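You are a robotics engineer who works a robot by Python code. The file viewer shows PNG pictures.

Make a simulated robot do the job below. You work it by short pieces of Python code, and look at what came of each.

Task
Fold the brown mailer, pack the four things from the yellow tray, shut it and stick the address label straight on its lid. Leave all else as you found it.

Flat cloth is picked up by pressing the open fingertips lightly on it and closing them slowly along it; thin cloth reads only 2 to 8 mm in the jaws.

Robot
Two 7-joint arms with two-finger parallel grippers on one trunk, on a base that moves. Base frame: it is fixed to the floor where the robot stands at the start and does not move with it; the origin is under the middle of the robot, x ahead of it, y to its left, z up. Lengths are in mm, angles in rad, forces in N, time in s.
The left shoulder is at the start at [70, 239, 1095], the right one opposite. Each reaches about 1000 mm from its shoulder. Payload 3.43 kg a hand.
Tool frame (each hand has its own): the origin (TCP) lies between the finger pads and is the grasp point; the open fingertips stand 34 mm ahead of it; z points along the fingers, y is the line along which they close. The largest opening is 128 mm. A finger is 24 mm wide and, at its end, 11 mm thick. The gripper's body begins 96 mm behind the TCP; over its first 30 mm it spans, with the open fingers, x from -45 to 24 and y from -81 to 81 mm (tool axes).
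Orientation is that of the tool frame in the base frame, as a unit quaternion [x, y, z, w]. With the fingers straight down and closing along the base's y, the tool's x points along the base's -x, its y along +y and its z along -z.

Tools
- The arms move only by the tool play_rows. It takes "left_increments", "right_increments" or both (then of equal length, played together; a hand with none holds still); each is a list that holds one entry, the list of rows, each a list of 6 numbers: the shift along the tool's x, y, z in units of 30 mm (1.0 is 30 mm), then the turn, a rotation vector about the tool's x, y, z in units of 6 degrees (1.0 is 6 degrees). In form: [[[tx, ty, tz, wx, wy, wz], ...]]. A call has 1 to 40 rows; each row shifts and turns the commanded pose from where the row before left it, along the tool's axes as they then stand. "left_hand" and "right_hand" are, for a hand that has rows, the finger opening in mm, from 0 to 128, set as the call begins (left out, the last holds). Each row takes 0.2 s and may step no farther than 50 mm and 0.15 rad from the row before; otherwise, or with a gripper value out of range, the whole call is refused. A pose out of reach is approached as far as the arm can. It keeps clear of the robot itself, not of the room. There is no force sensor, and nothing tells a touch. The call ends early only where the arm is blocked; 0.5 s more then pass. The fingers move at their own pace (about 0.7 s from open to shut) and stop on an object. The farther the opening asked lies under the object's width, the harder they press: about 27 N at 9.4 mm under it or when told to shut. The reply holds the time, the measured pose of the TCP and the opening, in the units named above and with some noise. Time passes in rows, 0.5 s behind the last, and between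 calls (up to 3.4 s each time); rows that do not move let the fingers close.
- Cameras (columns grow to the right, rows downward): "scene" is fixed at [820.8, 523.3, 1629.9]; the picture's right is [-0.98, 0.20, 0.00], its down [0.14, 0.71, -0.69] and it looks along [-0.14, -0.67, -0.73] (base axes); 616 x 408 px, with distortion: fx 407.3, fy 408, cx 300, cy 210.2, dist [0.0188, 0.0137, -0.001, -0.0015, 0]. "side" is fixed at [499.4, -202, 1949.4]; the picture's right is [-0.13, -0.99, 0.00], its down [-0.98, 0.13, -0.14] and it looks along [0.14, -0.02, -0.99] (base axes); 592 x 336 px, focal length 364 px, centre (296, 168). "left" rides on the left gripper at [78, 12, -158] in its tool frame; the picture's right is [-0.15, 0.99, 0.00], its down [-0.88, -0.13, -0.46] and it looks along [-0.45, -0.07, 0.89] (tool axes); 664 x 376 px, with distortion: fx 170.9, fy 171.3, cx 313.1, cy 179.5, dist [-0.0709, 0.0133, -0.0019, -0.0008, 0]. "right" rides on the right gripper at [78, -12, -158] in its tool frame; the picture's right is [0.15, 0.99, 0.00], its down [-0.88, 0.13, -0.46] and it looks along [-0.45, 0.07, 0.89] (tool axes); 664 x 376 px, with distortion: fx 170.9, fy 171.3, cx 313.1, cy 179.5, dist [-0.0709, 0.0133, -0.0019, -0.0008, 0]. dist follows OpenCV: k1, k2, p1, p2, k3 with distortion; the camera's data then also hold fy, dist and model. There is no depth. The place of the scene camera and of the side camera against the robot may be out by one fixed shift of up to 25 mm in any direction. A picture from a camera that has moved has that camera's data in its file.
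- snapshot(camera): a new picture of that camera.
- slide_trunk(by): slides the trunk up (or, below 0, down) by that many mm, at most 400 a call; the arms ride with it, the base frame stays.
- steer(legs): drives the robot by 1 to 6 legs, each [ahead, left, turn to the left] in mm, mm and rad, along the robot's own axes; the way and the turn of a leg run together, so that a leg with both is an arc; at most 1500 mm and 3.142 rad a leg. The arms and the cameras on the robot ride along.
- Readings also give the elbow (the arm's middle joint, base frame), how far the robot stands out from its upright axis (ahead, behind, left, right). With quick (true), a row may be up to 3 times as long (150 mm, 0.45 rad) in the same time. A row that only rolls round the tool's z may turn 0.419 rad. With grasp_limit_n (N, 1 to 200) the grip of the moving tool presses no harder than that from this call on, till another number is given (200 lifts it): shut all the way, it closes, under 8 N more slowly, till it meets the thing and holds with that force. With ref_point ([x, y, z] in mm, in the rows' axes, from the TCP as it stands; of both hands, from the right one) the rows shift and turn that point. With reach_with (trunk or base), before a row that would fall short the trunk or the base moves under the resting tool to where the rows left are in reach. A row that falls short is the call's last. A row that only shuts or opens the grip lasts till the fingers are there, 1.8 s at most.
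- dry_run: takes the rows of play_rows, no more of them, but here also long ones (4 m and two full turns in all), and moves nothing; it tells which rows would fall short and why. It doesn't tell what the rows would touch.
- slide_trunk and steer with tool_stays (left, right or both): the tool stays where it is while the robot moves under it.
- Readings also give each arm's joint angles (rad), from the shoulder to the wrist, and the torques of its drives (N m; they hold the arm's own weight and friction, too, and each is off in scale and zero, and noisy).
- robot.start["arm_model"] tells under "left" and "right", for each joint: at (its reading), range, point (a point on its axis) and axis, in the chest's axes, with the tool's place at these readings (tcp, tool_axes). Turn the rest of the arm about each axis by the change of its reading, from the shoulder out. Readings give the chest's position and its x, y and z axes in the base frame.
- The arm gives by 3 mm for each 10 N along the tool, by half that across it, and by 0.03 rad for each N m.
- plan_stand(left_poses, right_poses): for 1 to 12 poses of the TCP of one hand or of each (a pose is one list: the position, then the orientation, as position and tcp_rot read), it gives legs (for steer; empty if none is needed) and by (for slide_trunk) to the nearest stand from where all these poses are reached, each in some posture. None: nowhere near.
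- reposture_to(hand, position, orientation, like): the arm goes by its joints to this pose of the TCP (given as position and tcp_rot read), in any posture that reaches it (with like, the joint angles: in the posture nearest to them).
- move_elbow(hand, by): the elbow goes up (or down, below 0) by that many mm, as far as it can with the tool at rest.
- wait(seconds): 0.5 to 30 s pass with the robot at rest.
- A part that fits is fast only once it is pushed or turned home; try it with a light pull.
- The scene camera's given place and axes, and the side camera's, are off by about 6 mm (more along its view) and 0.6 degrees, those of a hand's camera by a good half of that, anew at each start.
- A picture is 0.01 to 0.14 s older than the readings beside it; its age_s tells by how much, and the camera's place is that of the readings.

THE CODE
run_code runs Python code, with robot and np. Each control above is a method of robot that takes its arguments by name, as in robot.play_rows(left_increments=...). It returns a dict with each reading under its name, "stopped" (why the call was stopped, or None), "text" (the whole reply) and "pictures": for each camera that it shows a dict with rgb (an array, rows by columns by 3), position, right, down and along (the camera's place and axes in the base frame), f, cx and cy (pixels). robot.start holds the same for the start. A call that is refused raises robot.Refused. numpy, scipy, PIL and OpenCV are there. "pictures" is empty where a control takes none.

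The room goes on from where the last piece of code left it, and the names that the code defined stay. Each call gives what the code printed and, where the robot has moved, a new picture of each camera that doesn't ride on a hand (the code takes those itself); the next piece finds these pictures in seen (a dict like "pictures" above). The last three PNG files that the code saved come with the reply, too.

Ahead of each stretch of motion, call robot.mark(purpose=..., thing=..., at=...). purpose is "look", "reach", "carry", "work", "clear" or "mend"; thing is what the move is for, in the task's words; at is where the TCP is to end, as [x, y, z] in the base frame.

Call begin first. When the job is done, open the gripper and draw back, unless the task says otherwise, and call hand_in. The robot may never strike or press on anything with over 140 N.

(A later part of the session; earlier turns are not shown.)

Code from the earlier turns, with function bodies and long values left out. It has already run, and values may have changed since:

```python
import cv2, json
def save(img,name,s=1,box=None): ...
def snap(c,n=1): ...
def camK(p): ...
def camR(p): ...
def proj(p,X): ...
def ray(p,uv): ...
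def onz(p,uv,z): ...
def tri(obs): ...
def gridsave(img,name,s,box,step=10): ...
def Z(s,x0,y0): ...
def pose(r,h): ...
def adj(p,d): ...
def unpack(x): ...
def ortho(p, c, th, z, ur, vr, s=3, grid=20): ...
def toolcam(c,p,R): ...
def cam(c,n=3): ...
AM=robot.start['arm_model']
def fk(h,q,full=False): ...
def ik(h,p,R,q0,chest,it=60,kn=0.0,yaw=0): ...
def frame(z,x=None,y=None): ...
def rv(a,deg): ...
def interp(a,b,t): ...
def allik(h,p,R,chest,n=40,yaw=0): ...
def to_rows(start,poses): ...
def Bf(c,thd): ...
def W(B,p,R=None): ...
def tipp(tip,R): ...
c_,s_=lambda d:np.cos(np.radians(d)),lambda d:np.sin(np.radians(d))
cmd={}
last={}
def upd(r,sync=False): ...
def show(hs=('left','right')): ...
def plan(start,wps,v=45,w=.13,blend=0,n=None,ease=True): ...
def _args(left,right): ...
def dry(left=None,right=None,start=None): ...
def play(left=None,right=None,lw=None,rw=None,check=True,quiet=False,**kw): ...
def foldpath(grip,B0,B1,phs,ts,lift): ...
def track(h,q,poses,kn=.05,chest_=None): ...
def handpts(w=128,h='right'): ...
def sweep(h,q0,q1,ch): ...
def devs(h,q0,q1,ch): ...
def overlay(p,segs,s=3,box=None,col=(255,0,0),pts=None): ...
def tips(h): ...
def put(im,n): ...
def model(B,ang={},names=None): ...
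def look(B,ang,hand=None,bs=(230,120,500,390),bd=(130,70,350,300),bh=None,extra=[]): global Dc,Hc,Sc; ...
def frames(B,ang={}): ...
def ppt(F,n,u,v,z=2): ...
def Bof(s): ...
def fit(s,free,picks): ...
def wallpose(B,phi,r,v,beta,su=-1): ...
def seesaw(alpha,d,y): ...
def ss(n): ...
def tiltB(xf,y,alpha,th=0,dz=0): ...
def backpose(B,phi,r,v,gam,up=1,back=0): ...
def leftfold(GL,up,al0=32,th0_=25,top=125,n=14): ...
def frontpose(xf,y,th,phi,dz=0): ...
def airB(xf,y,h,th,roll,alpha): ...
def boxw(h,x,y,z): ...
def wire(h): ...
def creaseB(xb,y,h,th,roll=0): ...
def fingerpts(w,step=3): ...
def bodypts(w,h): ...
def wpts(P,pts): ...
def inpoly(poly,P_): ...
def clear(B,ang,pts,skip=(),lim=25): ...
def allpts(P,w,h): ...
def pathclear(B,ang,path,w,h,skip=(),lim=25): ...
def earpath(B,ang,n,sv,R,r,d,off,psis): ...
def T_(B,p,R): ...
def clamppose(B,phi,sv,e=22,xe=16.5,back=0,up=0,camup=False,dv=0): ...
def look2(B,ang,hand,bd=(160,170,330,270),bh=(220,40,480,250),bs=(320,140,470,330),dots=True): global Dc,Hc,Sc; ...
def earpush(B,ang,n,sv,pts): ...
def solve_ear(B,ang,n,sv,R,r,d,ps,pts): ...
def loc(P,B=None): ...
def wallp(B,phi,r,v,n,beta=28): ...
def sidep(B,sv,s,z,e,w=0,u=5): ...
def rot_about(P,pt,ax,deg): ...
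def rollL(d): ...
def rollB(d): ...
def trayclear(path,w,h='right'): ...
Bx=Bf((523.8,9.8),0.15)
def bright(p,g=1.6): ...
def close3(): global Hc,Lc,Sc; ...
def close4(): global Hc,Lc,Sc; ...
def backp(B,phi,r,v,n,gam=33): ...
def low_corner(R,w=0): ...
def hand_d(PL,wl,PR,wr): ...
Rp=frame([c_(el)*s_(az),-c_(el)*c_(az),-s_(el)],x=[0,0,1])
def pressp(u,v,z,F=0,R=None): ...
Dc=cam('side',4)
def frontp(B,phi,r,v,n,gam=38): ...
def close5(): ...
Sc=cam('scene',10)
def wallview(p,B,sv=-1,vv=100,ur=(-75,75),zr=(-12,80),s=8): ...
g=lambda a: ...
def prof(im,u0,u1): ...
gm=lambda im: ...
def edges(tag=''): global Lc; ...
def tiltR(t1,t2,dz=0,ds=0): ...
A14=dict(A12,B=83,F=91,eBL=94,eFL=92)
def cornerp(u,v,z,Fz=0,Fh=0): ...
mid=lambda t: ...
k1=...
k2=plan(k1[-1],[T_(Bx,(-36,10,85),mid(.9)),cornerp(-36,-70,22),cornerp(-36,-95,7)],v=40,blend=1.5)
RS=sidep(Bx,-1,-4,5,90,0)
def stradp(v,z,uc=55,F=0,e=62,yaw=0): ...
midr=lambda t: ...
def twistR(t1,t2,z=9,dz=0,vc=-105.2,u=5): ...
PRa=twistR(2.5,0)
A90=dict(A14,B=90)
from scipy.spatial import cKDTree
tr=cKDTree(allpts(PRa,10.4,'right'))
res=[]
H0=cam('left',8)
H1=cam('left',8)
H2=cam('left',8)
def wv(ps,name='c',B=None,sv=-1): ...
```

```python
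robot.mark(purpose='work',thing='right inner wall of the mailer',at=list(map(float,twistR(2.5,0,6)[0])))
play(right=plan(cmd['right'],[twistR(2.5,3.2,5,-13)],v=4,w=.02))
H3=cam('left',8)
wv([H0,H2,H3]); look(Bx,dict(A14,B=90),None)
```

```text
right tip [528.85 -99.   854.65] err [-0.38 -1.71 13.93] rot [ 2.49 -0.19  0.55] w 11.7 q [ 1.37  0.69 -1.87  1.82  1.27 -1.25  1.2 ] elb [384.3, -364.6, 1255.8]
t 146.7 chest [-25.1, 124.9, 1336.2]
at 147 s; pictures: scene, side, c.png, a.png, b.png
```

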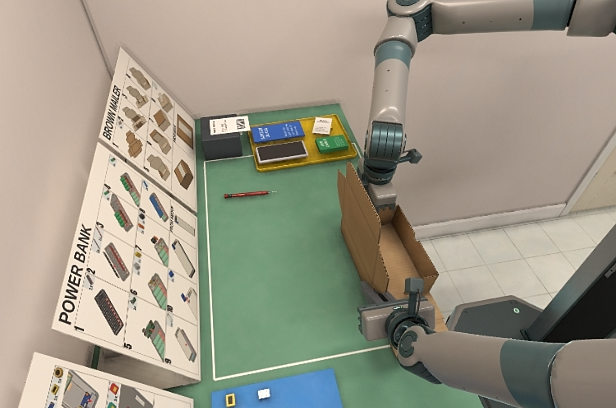

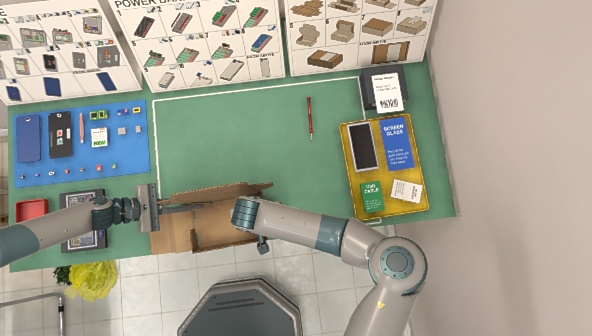

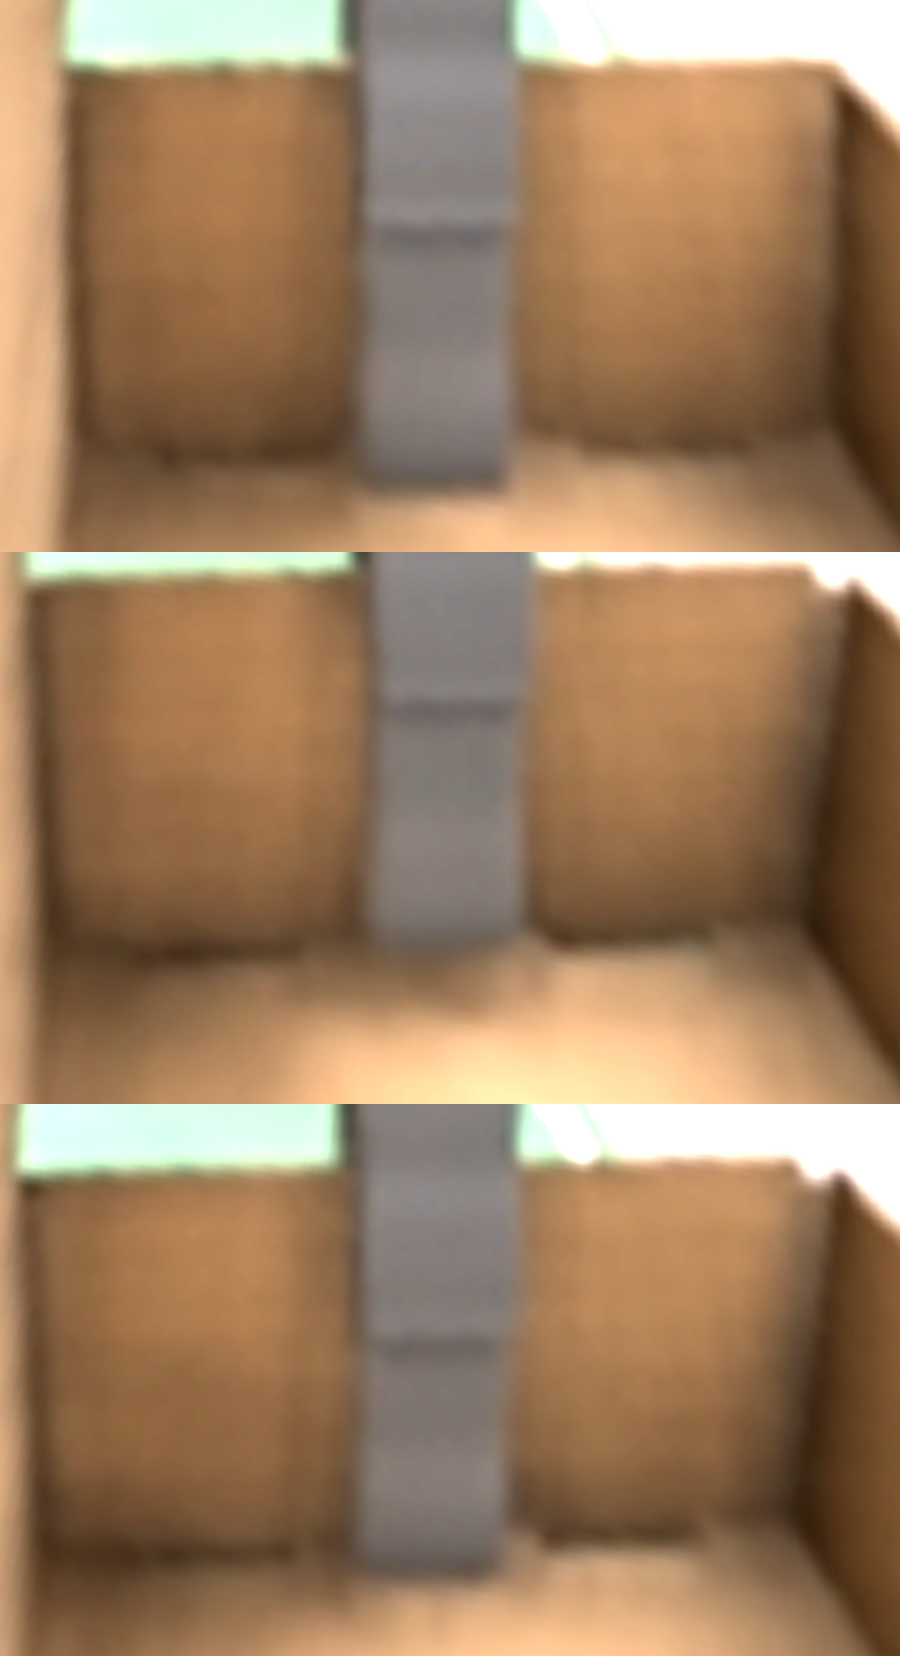

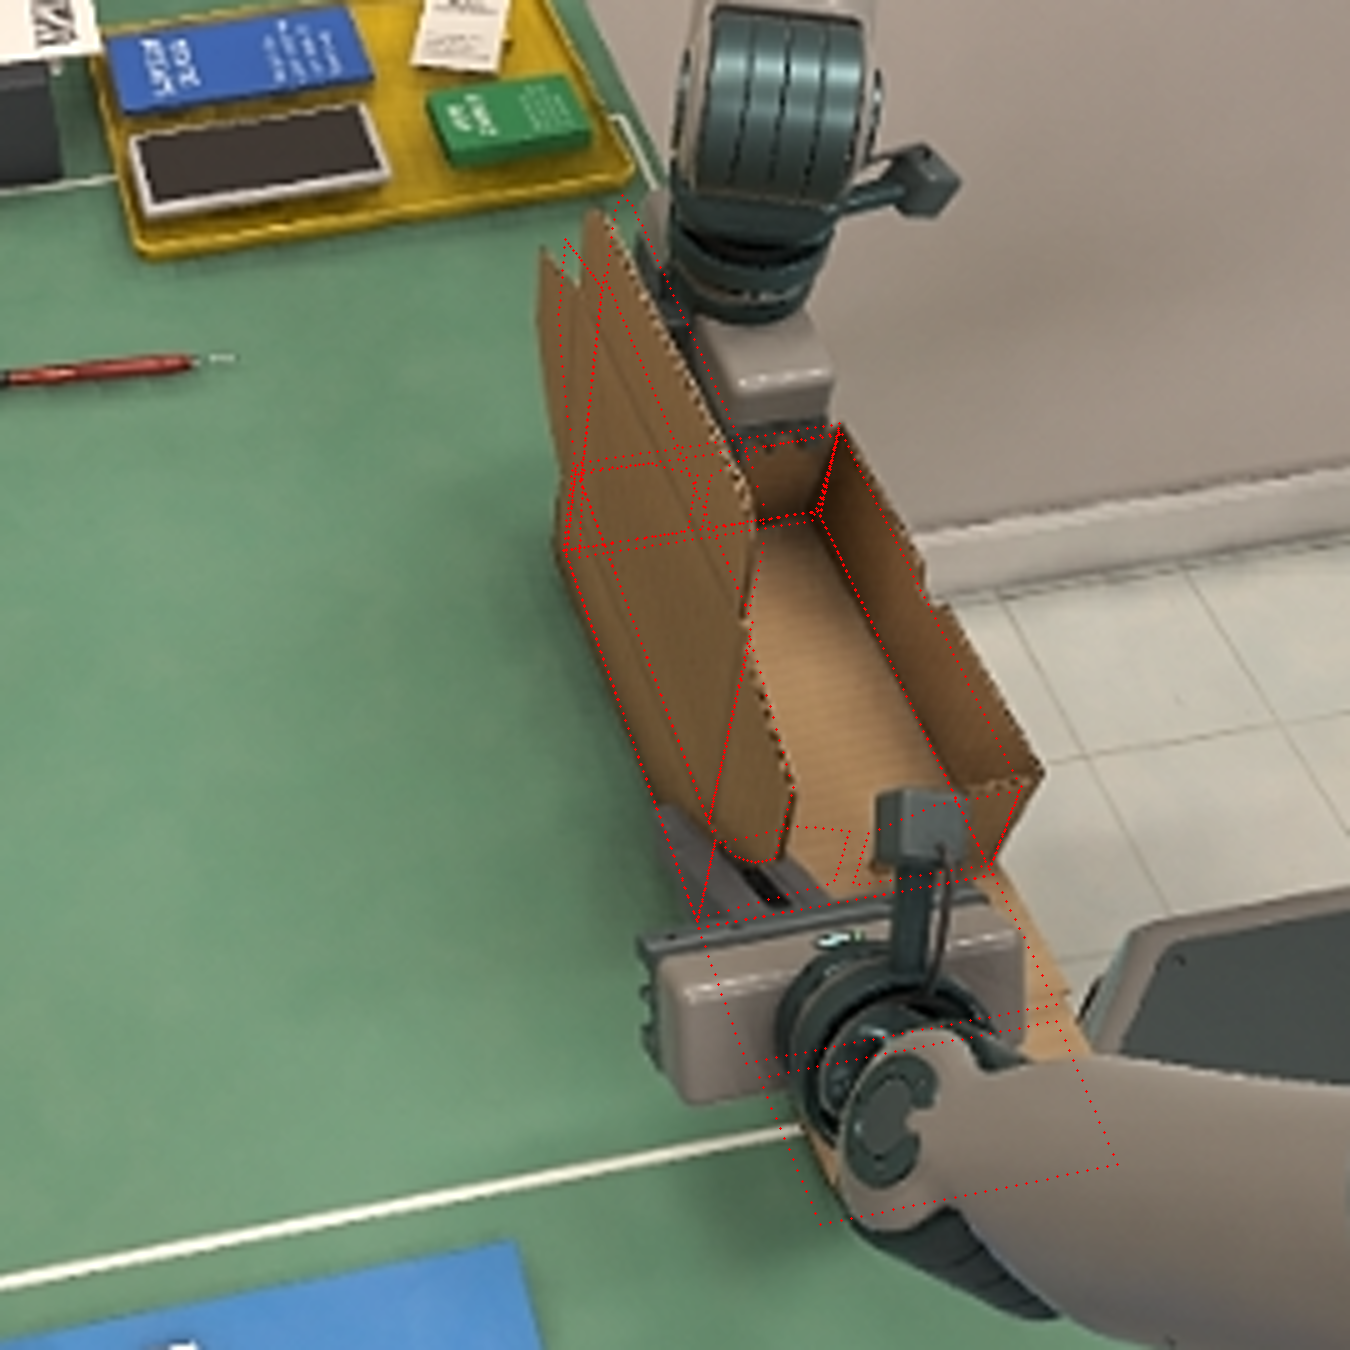

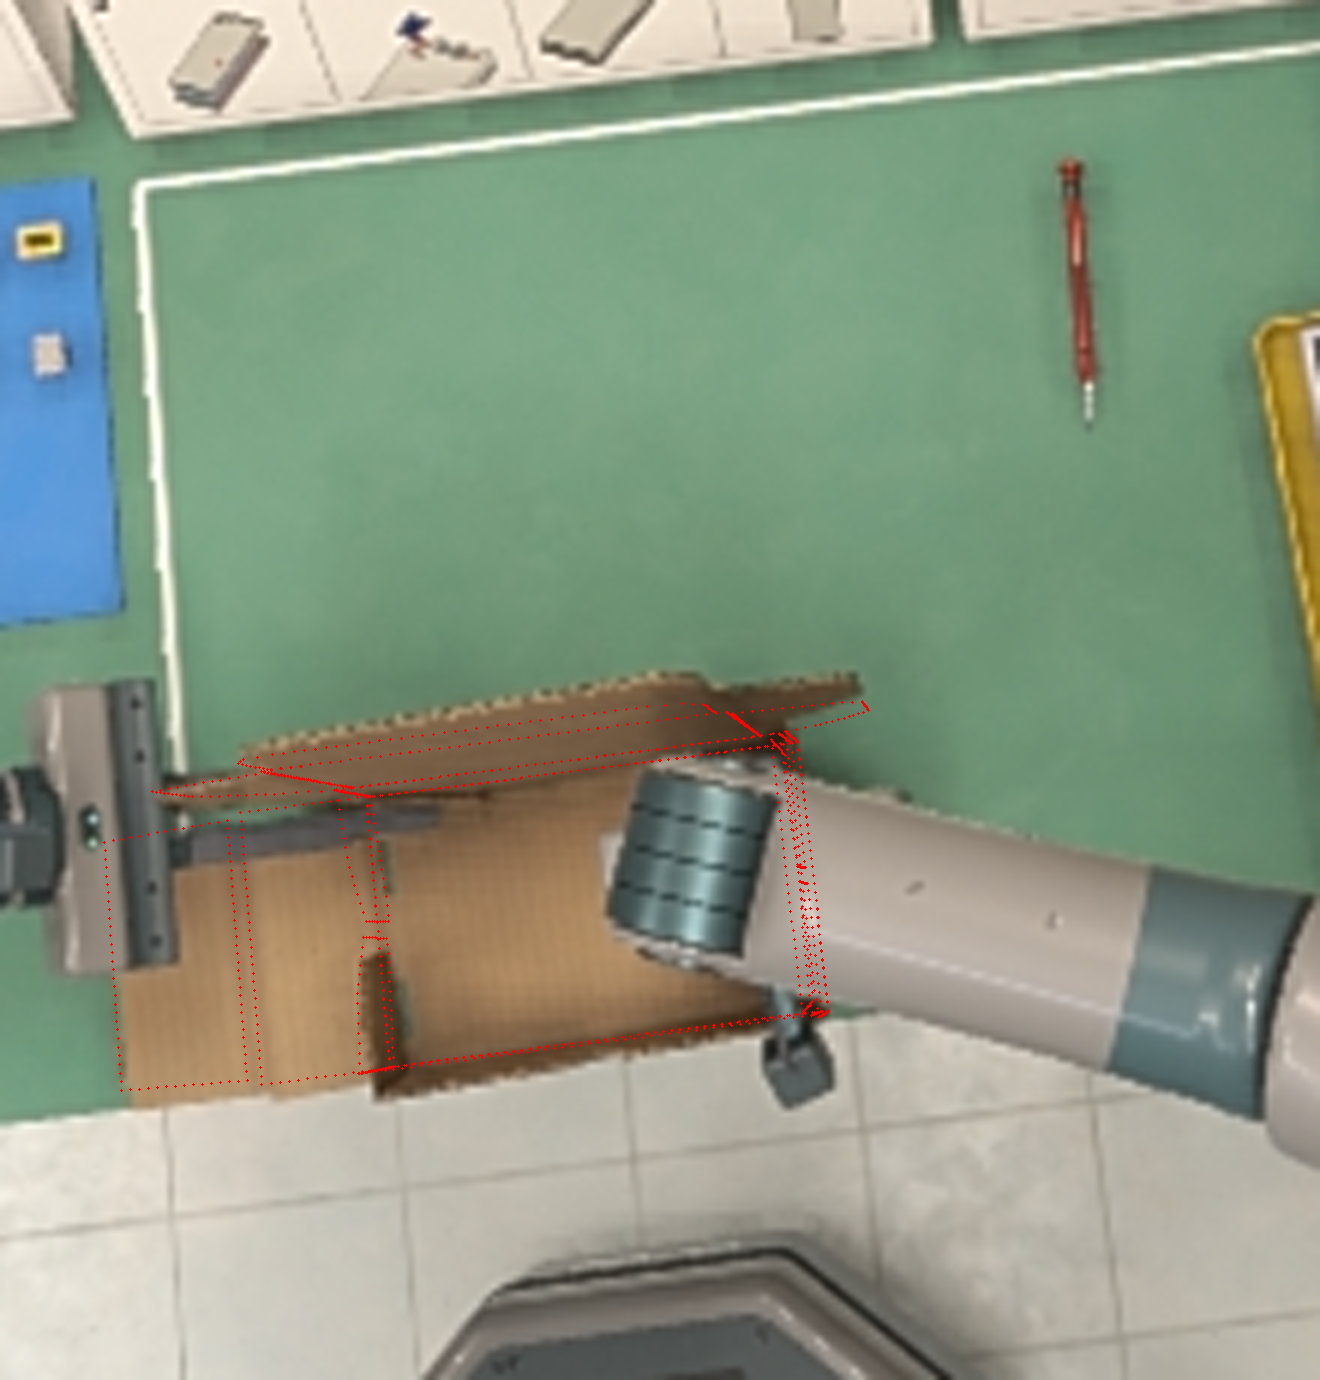

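```python
show()
Hc=cam('left',10); Rc=cam('right',10)
def zoom(p,box,s,g=1.0,name='a',step=10):
    x0,y0,x1,y1=box; im=cv2.resize(p['rgb'][y0:y1,x0:x1],None,fx=s,fy=s,interpolation=cv2.INTER_CUBIC).astype(float)
    im=np.clip(im*g,0,255).astype(np.uint8).copy()
    for x in range((x0//step+1)*step,x1,step):
        X=int((x-x0+.5)*s); cv2.line(im,(X,0),(X,8),(255,0,0),1); cv2.putText(im,str(x),(X-12,20),0,.38,(255,0,0),1)
    for y in range((y0//step+1)*step,y1,step):
        Y=int((y-y0+.5)*s); cv2.line(im,(0,Y),(8,Y),(255,0,0),1); cv2.putText(im,str(y),(10,Y+4),0,.38,(255,0,0),1)
    if name: put(im,name)
    return im
zoom(Hc,(280,20,480,230),6,1.8,'a'); zoom(H0,(280,20,480,230),6,1.8,'b'); zoom(Rc,(120,0,520,300),3,1.6,'c',20);
```

```text
left tip [585.65  79.92 874.04] err [-0.44  1.72  0.19] rot [ 0.71 -0.12  0.1 ] w 7.7 q [ 1.51  0.33 -2.44  1.44 -2.48 -0.45  0.64] elb [454.3, 479.7, 1285.7]
right tip [528.85 -99.   854.65] err [-0.38 -1.71 13.93] rot [ 2.49 -0.19  0.55] w 11.7 q [ 1.37  0.69 -1.87  1.82  1.27 -1.25  1.2 ] elb [384.3, -364.6, 1255.8]
t 146.7 chest [-25.1, 124.9, 1336.2]
at 147 s; pictures: a.png, b.png, c.png
```

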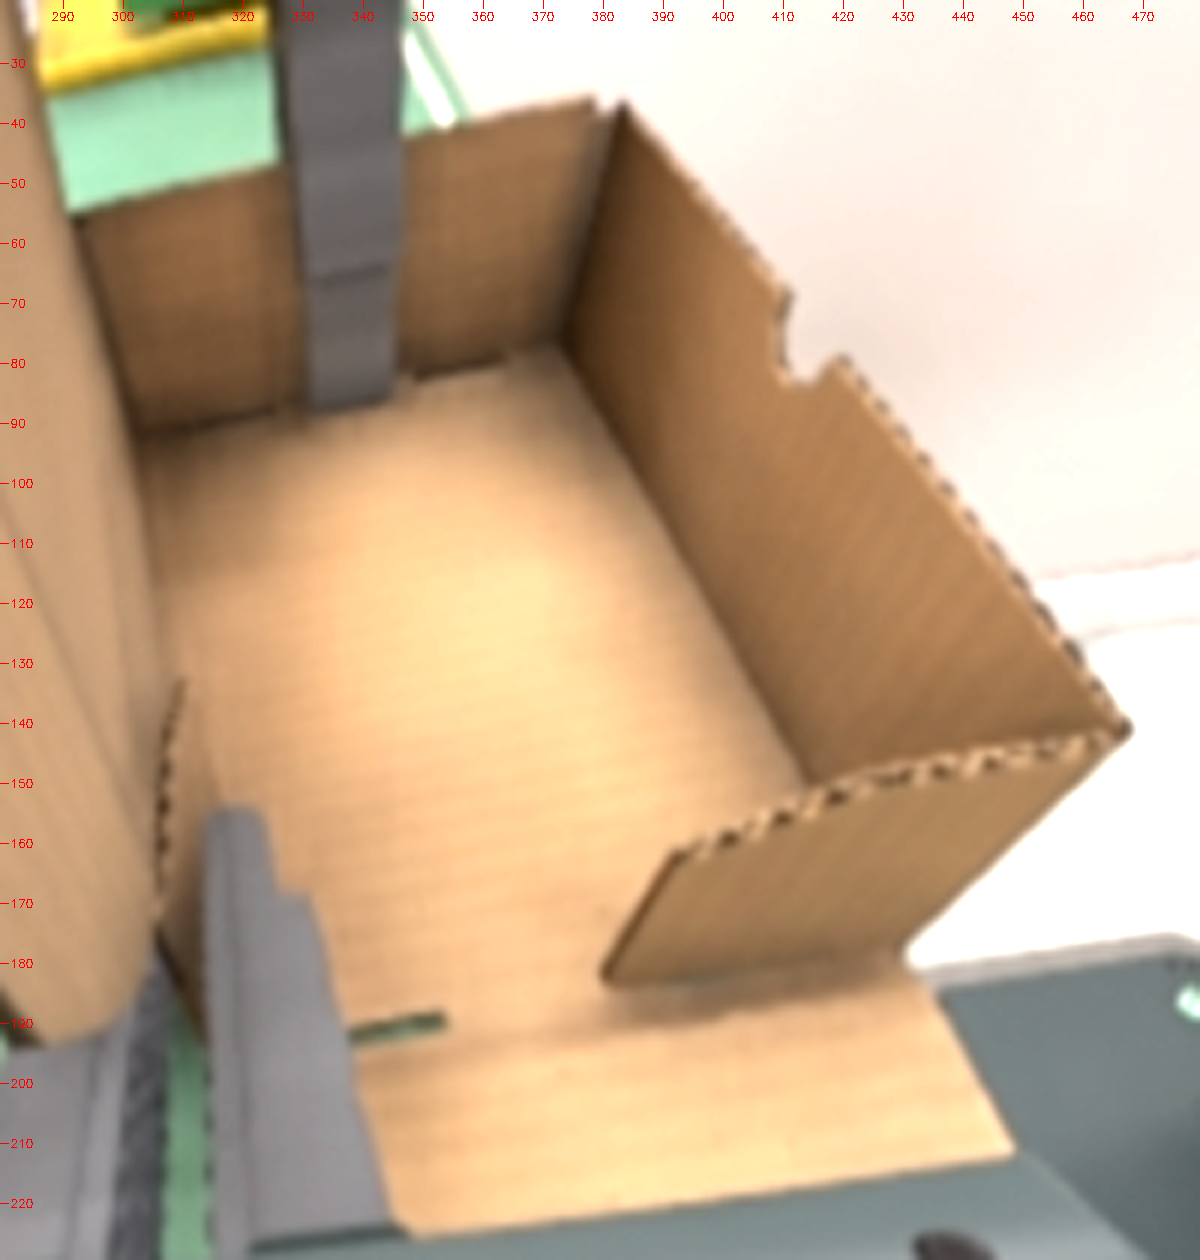

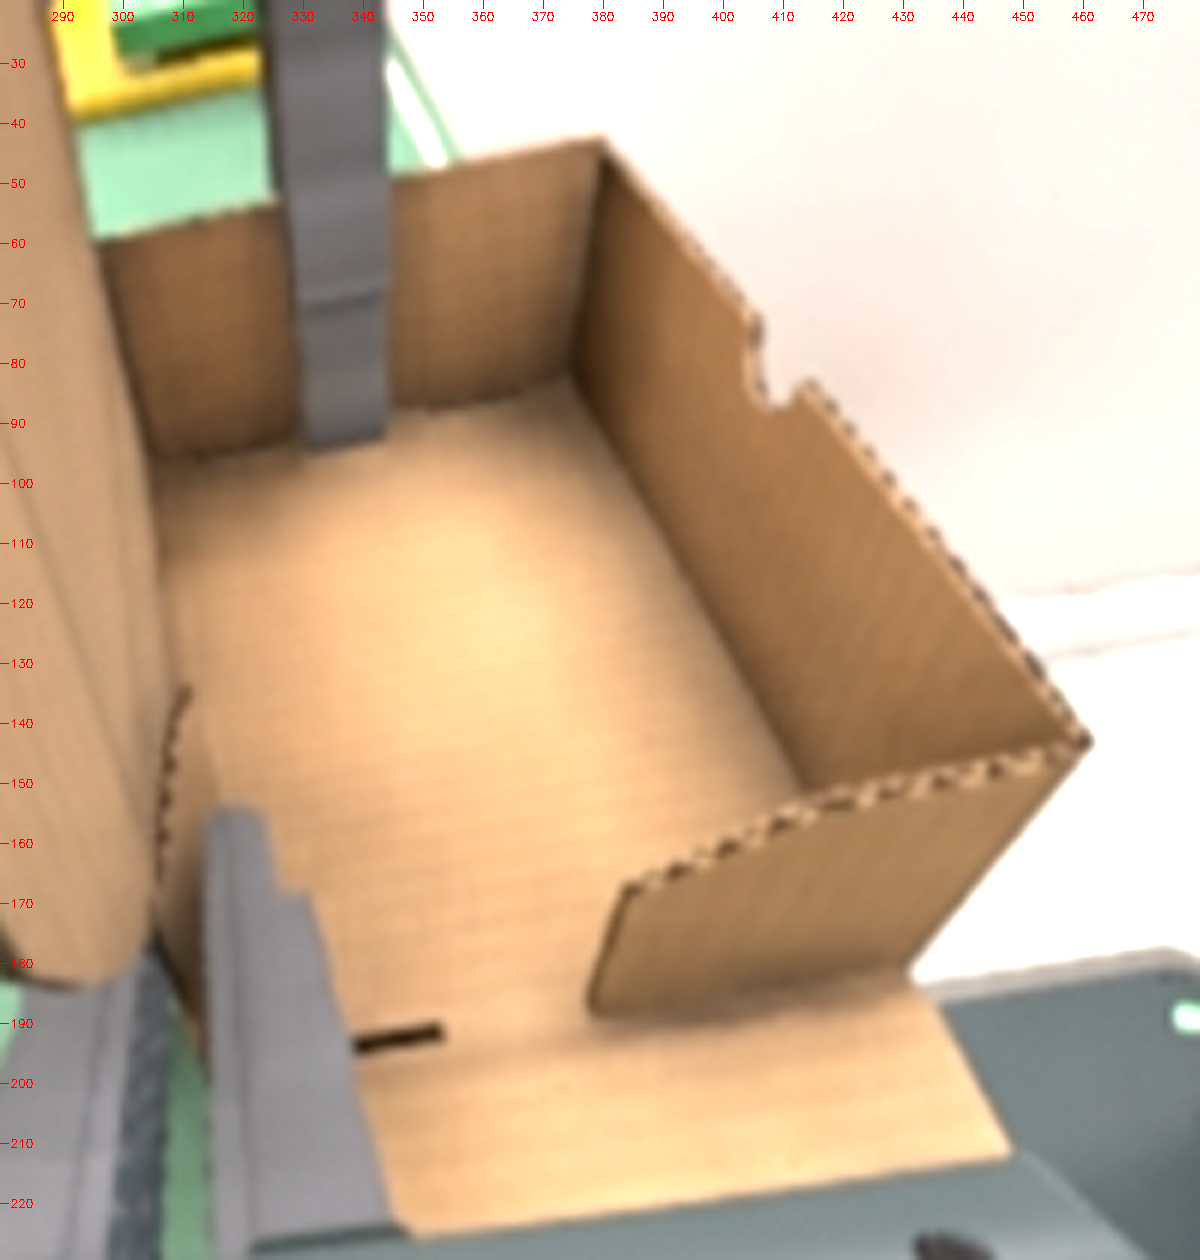

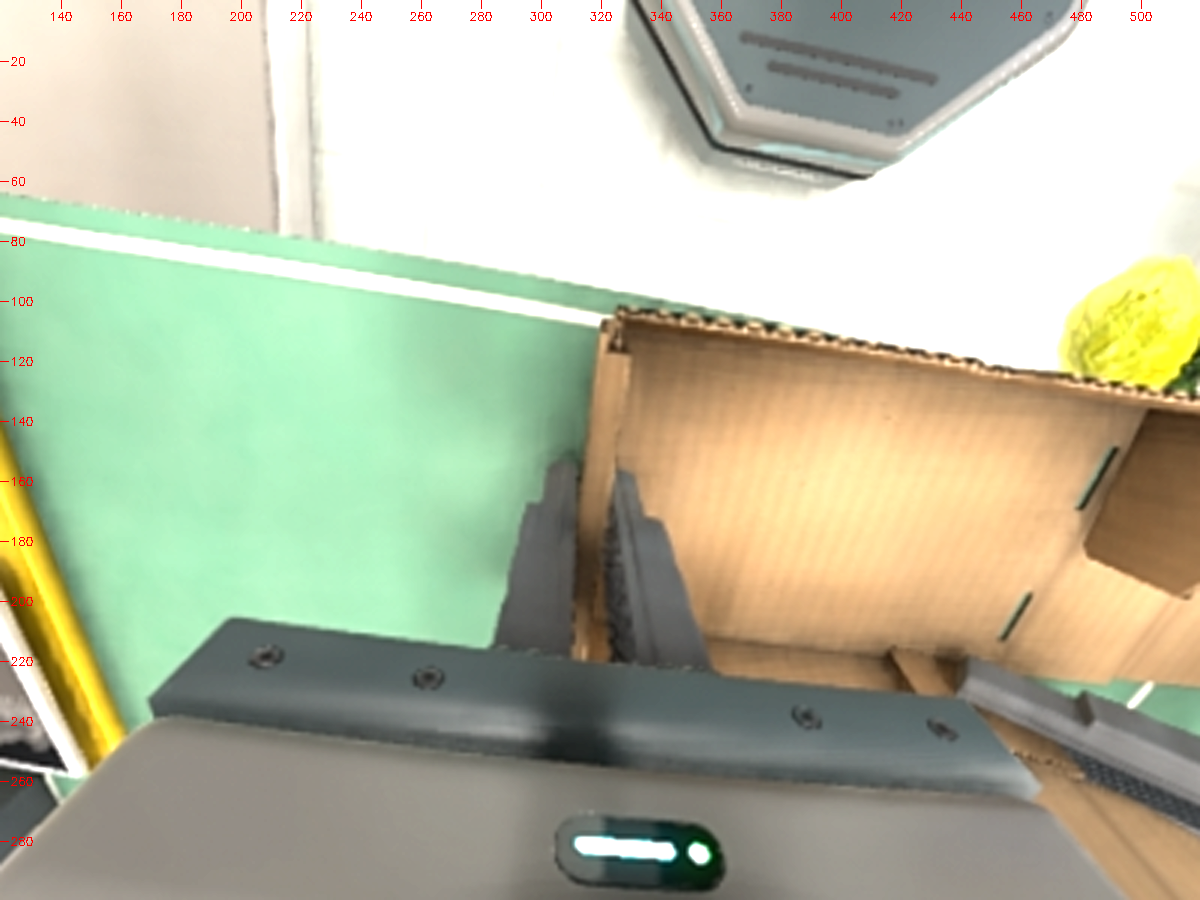

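```python
zh=Z(6,280,20); zr=Z(3,120,0); zd=Z(6,130,70); zs=Z(5,230,120)
picks=[(Hc,('F',-129.5,105.5,1.5),zh(1128,732)),(Hc,('F',-129.5,-105.5,1.5),zh(622,102)),(Hc,('base',-65,-102,3),zh(558,342)),(Hc,('base',-67,107,3),zh(905,955)),(Hc,('base',22,102,3),zh(445,1020)),
(Hc,('base',-22,-101,3),zh(415,378)),(Hc,('base',-49,-101,3),zh(505,360)),
(Rc,('base',-49,102,3),zr(1115,448)),(Rc,('base',-22,102,3),zr(1080,510)),(Rc,('base',22,102,3),zr(1028,593)),(Rc,('base',49,102,3),zr(1002,640)),(Rc,('F',-129.5,-105.5,1.5),zr(620,310)),
(Dc,('F',-129.5,105.5,1.5),zd(377,1096)),(Sc,('F',-129.5,105.5,1.5),zs(1043,772)),(Sc,('F',-129.5,-105.5,1.5),zs(839,425)),(Sc,('base',66.5,-108.5,1.5),zs(555,552)),
(Dc,('dR',233,-151.5,1.5),zd(857,677)),(Sc,('dR',233,-151.5,1.5),zs(541,245))]
s0=dict(A14,x=526,y=9,th=1.5,B=90,F=83,dz=0,roll=0,pitch=0)
s1_=fit(s0,['x','y','th','F','B'],picks); s2_=fit(s0,['x','y','th','F','B','dz','roll','pitch'],picks)
```

```text
{'F': 83.6, 'B': 88.8, 'eFR': 90, 'eBR': 90, 'eFL': 92, 'oR': 90, 'iR': 180, 'eBL': 94, 'x': 524.7, 'y': 7.3, 'th': 2.7, 'dz': 0, 'roll': 0, 'pitch': 0} 
res [[-1.9, -0.4], [-0.7, 0.2], [-0.0, 1.6], [-1.3, 0.0], [-1.3, -0.3], [0.2, 0.7], [0.1, 0.7], [2.1, -0.7], [1.8, -0.7], [1.9, 0.9], [1.0, 0.9], [-1.3, -1.7], [-0.6, 0.4], [-0.2, -0.2], [0.1, -0.9], [-0.2, 0.3], [-0.0, -0.3], [0.2, -0.2]]
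{'F': 82.4, 'B': 90.0, 'eFR': 90, 'eBR': 90, 'eFL': 92, 'oR': 90, 'iR': 180, 'eBL': 94, 'x': 524.8, 'y': 7.2, 'th': 2.8, 'dz': -0.5, 'roll': -0.6, 'pitch': 1.1} 
res [[-1.8, 0.2], [-0.5, -1.1], [-0.1, 0.6], [-1.6, -0.0], [-1.5, 0.3], [-0.0, 0.2], [-0.0, -0.2], [1.5, -0.8], [1.0, -1.0], [0.8, 0.2], [-0.1, -0.1], [-0.7, -1.2], [-0.7, 0.5], [-0.1, 0.0], [0.2, -1.3], [-0.4, 0.5], [-0.7, -0.2], [0.4, 0.4]]
at 147 s; pictures: none, as the robot has not moved
```

```python
Bold=Bx; Bx=Bf((524.8,7.2),2.6)
PRm=pose(last,'right'); print('R tip',loc(PRm),'tcp',np.round(Bx[1].T@(PRm[0]-Bx[0]),1),'L tip',loc(pose(last,'left')),loc(cmd['left']))
A15=dict(A14,B=90,F=83)
L0=cmd['left']
def Lp(u,v,z,R=None): return T_(Bx,np.array([u,v,z],float),Rp if R is None else R)
Ra=Bx[1].T@L0[1]
def mixR(R0,R1,t): return interp((np.zeros(3),R0),(np.zeros(3),R1),t)[1]
wa=[(L0[0]-66*L0[1][:,2]*np.array([1,1,.45]),L0[1]),Lp(22,136,78,mixR(Ra,Rp,.25)),Lp(-15,105,96,mixR(Ra,Rp,.5))]
wb=[Lp(-70,20,98,mixR(Ra,Rp,.9)),Lp(-102,-52,72),Lp(-97,-66,46),Lp(-86,-68,44)]
wc=[Lp(-77,-68,44)]
full=plan(L0,wa+wb,v=34,w=.11,blend=1.5)
print(len(full),[tuple(loc(p)) for p in full])
print('clear',[ (i,clear(Bx,A15,allpts(p,16 if i<7 else 0,'left'),lim=12)) for i,p in enumerate(full)])
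PP=pressp(-45,-101.5,68.3)
print('hand',[hand_d(p,0,PRm,11.7)[0] for p in full[-6:]+wc+[pressp(-60,-90,80),PP]])
print(dry(left=full+plan(full[-1],wc+[Lp(-88,-70,70),pressp(-60,-90,82),pressp(-45,-101.5,76),pressp(-45,-101.5,66,65)])))
```

```text
R tip [  -0.8 -106.3    6. ] tcp [  -0.8 -104.4   39.9] L tip [64.1 69.9 25.3] [64.3 67.9 25.5]
14 [(np.float64(64.6), np.float64(78.3), np.float64(28.5)), (np.float64(65.2), np.float64(99.3), np.float64(34.7)), (np.float64(55.6), np.float64(124.8), np.float64(49.7)), (np.float64(32.8), np.float64(132.1), np.float64(68.8)), (np.float64(8.8), np.float64(124.7), np.float64(84.4)), (np.float64(-12.3), np.float64(105.3), np.float64(93.6)), (np.float64(-30.4), np.float64(80.9), np.float64(96.6)), (np.float64(-47.0), np.float64(55.1), np.float64(97.2)), (np.float64(-63.6), np.float64(29.2), np.float64(97.2)), (np.float64(-78.0), np.float64(1.8), np.float64(91.4)), (np.float64(-90.5), np.float64(-26.1), np.float64(81.4)), (np.float64(-98.9), np.float64(-52.5), np.float64(65.7)), (np.float64(-94.5), np.float64(-64.9), np.float64(48.5)), (np.float64(-86.0), np.float64(-68.0), np.float64(44.0))]
clear [(0, {'B': 5.6, 'eBL': 0.0, 'lid': 10.2, 'dL': 8.5}), (1, {'B': 6.1, 'eBL': 0.2}), (2, {}), (3, {}), (4, {}), (5, {}), (6, {}), (7, {}), (8, {}), (9, {}), (10, {}), (11, {}), (12, {'F': 7.3}), (13, {'F': 0.4})]
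hand [np.float64(75.4), np.float64(65.9), np.float64(70.5), np.float64(77.5), np.float64(70.1), np.float64(61.3), np.float64(52.5), np.float64(28.8), np.float64(13.5)]
left hand would fall short: row 12, 13 (row 12: joint 5 at its end (1 is at the shoulder); short by 20.0 mm and 0.017 rad; another posture of the arm reaches the last pose; with reach_with the robot looks for a place from which the rows are in reach)
at 147 s; pictures: scene, side
```

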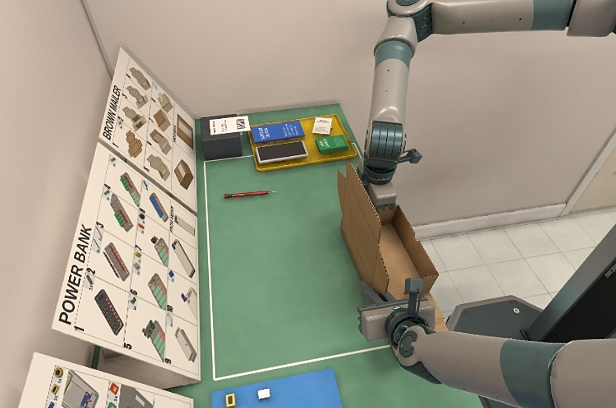

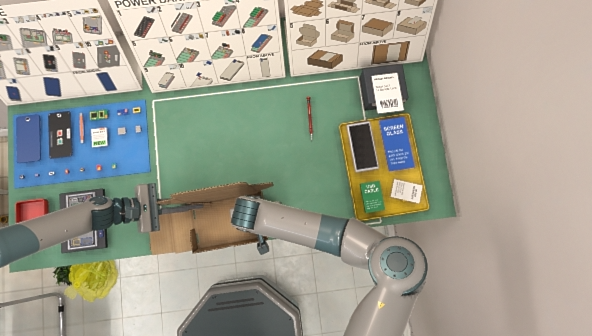

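```python
print(np.round(AM['left']['range'],2).tolist()); print([k for k in last.keys()])
qL=np.array(last['left joint angles']) if 'left joint angles' in last else None
```

```text
[[-1.15, 2.97], [-0.4, 2.57], [-2.57, 2.57], [0.03, 2.51], [-2.86, 2.86], [-2.01, 2.01], [-3.0, 3.0]]
['stopped', 'text', 'time_s', 'left_position', 'left_tcp_rot', 'left_width', 'left_joint angles', 'left_joint torques', 'left_elbow', 'right_position', 'right_tcp_rot', 'right_width', 'right_joint angles', 'right_joint torques', 'right_elbow', "right joints allow a turn about the tool's z of", 'trunk travel left (down, up)', 'robot x, y, heading', 'stands out', 'chest position', 'chest axes']
at 147 s; pictures: none, as the robot has not moved
```

```python
qL=np.array(last['left_joint angles'])
def Rdir(e,az_,roll=0): return frame([s_(az_)*c_(e),-c_(az_)*c_(e),-s_(e)],x=[0,0,1])@rv([0,0,1],roll)
def mkpath(R):
    wa=[(L0[0]-66*L0[1][:,2]*np.array([1,1,.45]),L0[1]),Lp(22,136,78,mixR(Ra,R,.25)),Lp(-15,105,96,mixR(Ra,R,.5))]
    wb=[Lp(-70,20,98,mixR(Ra,R,.9)),Lp(-102,-52,72,R),Lp(-97,-66,46,R),Lp(-86,-68,44,R)]
    f=plan(L0,wa+wb,v=34,w=.11,blend=1.5)
    g=plan(f[-1],[Lp(-77,-68,44,R),Lp(-88,-70,70,R),pressp(-60,-90,82,0,R),pressp(-45,-101.5,76,0,R),pressp(-45,-101.5,66,65,R)],v=20)
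    return f,g
for e,az_,roll in[(44,35,0),(44,20,0),(35,35,0),(35,20,0),(50,30,0),(55,35,0),(44,35,25),(44,35,-25),(30,30,0)]:
    R=Rdir(e,az_,roll); f,g=mkpath(R); Q,er,mg,dq,EL=track('left',qL,f+g)
    print(e,az_,roll,'mg',round(mg,2),'dq',round(dq,2),np.round(Q[len(f)-1],2),np.round(Q[-1],2),hand_d(pressp(-45,-101.5,66,0,R),0,PRm,11.7)[0],dry(left=f+g)[:110])
f,g=mkpath(Rp); Q=track('left',qL,f+g)[0]; print(np.round(Q,2))
```

```text
44 35 0 mg 0.0 dq 0.37 [ 0.8   0.21 -1.54  2.01 -2.86  1.19  0.86] [ 0.92  0.12 -1.54  1.84 -2.79  1.12  0.86] 13.4 left hand would fall short: row 12, 13 (row 12: joint 5 at its end (1 is at the shoulder); short by 20.0 mm an
44 20 0 mg 0.07 dq 0.27 [ 0.87  0.28 -1.53  1.96 -2.65  0.96  0.57] [ 0.9   0.17 -1.45  1.79 -2.54  0.95  0.45] 15.8 every row is in reach
35 35 0 mg 0.0 dq 0.41 [ 0.19  0.09 -0.94  2.03 -2.86  1.11  0.13] [ 0.44  0.07 -1.09  1.88 -2.86  1.08  0.33] 15.1 left hand would fall short: row 11, 12, 13 (row 11: joint 5 at its end (1 is at the shoulder); short by 18.0 m
35 20 0 mg 0.08 dq 0.3 [ 0.62  0.32 -1.33  1.97 -2.73  0.85  0.34] [ 0.63  0.18 -1.21  1.82 -2.62  0.89  0.18] 17.2 every row is in reach
50 30 0 mg 0.08 dq 0.34 [ 0.95  0.2  -1.62  1.98 -2.7   1.16  0.85] [ 1.04  0.1  -1.6   1.79 -2.58  1.09  0.8 ] 13.5 every row is in reach
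55 35 0 mg 0.08 dq 0.36 [ 1.06  0.13 -1.7   1.95 -2.62  1.24  1.01] [ 1.15  0.04 -1.69  1.76 -2.5   1.14  0.96] 6.2 every row is in reach
44 35 25 mg 0.0 dq 0.33 [ 0.86  0.21 -1.61  2.01 -2.86  1.18  0.51] [ 0.94  0.11 -1.58  1.85 -2.8   1.11  0.48] 21.3 left hand would fall short: row 12, 13 (row 12: joint 5 at its end (1 is at the shoulder); short by 19.0 mm an
44 35 -25 mg 0.0 dq 0.33 [ 0.73  0.21 -1.46  2.01 -2.86  1.22  1.21] [ 0.88  0.13 -1.49  1.84 -2.79  1.13  1.24] 9.8 left hand would fall short: row 14, 15 (row 14: joint 5 at its end (1 is at the shoulder); short by 24.0 mm an
30 30 0 mg 0.0 dq 0.4 [ 0.14  0.1  -0.86  2.   -2.86  0.96 -0.07] [ 0.23 -0.01 -0.83  1.86 -2.85  0.99 -0.11] 16.4 every row is in reach
[[ 1.51  0.33 -2.46  1.42 -2.47 -0.48  0.64]
 [ 1.53  0.36 -2.48  1.44 -2.48 -0.5   0.64]
 [ 1.57  0.44 -2.48  1.55 -2.46 -0.44  0.61]
 [ 1.59  0.54 -2.41  1.74 -2.38 -0.25  0.52]
 [ 1.49  0.66 -2.18  1.91 -2.27  0.05  0.39]
 [ 1.24  0.72 -1.82  2.04 -2.34  0.41  0.4 ]
 [ 1.07  0.67 -1.62  2.12 -2.49  0.66  0.53]
 [ 0.97  0.59 -1.52  2.18 -2.6   0.87  0.64]
 [ 0.9   0.49 -1.48  2.21 -2.7   1.06  0.73]
 [ 0.85  0.4  -1.46  2.2  -2.78  1.18  0.78]
 [ 0.81  0.31 -1.47  2.17 -2.84  1.24  0.81]
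 [ 0.78  0.24 -1.5   2.11 -2.86  1.27  0.84]
 [ 0.78  0.22 -1.53  2.04 -2.86  1.22  0.86]
 [ 0.8   0.21 -1.54  2.01 -2.86  1.19  0.86]
 [ 0.81  0.22 -1.54  2.   -2.86  1.18  0.86]
 [ 0.82  0.21 -1.54  2.02 -2.86  1.2   0.87]
 [ 0.84  0.2  -1.53  2.06 -2.86  1.25  0.88]
 [ 0.87  0.18 -1.52  2.02 -2.83  1.24  0.88]
 [ 0.9   0.16 -1.51  1.99 -2.8   1.23  0.87]
 [ 0.93  0.14 -1.51  1.94 -2.77  1.2   0.87]
 [ 0.93  0.12 -1.52  1.88 -2.77  1.16  0.86]
 [ 0.92  0.12 -1.53  1.86 -2.79  1.13  0.86]
 [ 0.92  0.12 -1.54  1.84 -2.79  1.12  0.86]]
at 147 s; pictures: scene, side
```

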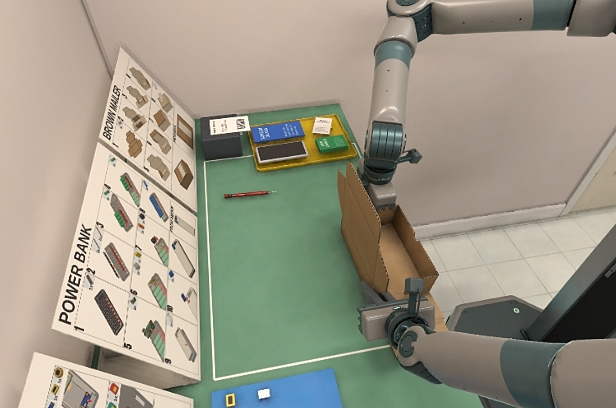

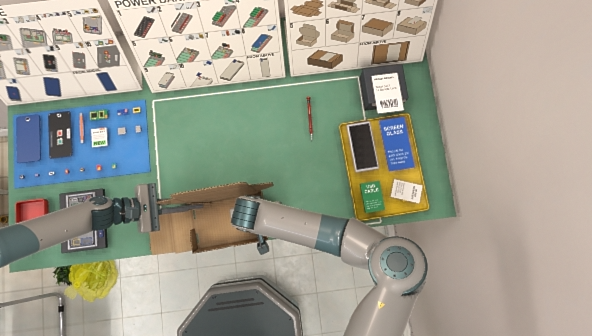

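```python
Rp=Rdir(44,22,0)
wa=[(L0[0]-66*L0[1][:,2]*np.array([1,1,.45]),L0[1]),Lp(22,136,78,mixR(Ra,Rp,.25)),Lp(-15,105,96,mixR(Ra,Rp,.5))]
wb=[Lp(-70,20,98,mixR(Ra,Rp,.9)),Lp(-102,-52,72),Lp(-98,-66,46),Lp(-92,-68,44)]
f=plan(L0,wa+wb,v=32,w=.11,blend=1.5); print(len(f),dry(left=f))
RT=twistR(3,2.8,6,-6,-104.4,-0.8)
robot.mark(purpose='reach',thing='front wall of the mailer',at=list(map(float,f[-1][0])))
play(left=[L0]+f[:6],right=plan(cmd['right'],[RT],n=7),lw=16)
look(Bx,A15,'left')
```

```text
15 every row is in reach
left tip [517.1  123.4  938.87] err [ 1.07  2.05 -0.14] rot [ 0.02 -0.13 -0.29] w 15.9 q [ 1.54  0.64 -2.22  1.96 -2.38  0.07  0.5 ] elb [402.2, 598.8, 1304.0]
right tip [528.25 -97.09 853.54] err [-0.94  1.73  4.85] rot [ 2.94 -0.49 -0.05] w 10.5 q [ 1.37  0.69 -1.87  1.83  1.26 -1.25  1.18] elb [381.3, -366.1, 1254.1]
t 149.1 chest [-21.6, 125.9, 1334.2]
at 149 s; pictures: scene, side, a.png, b.png, c.png
```

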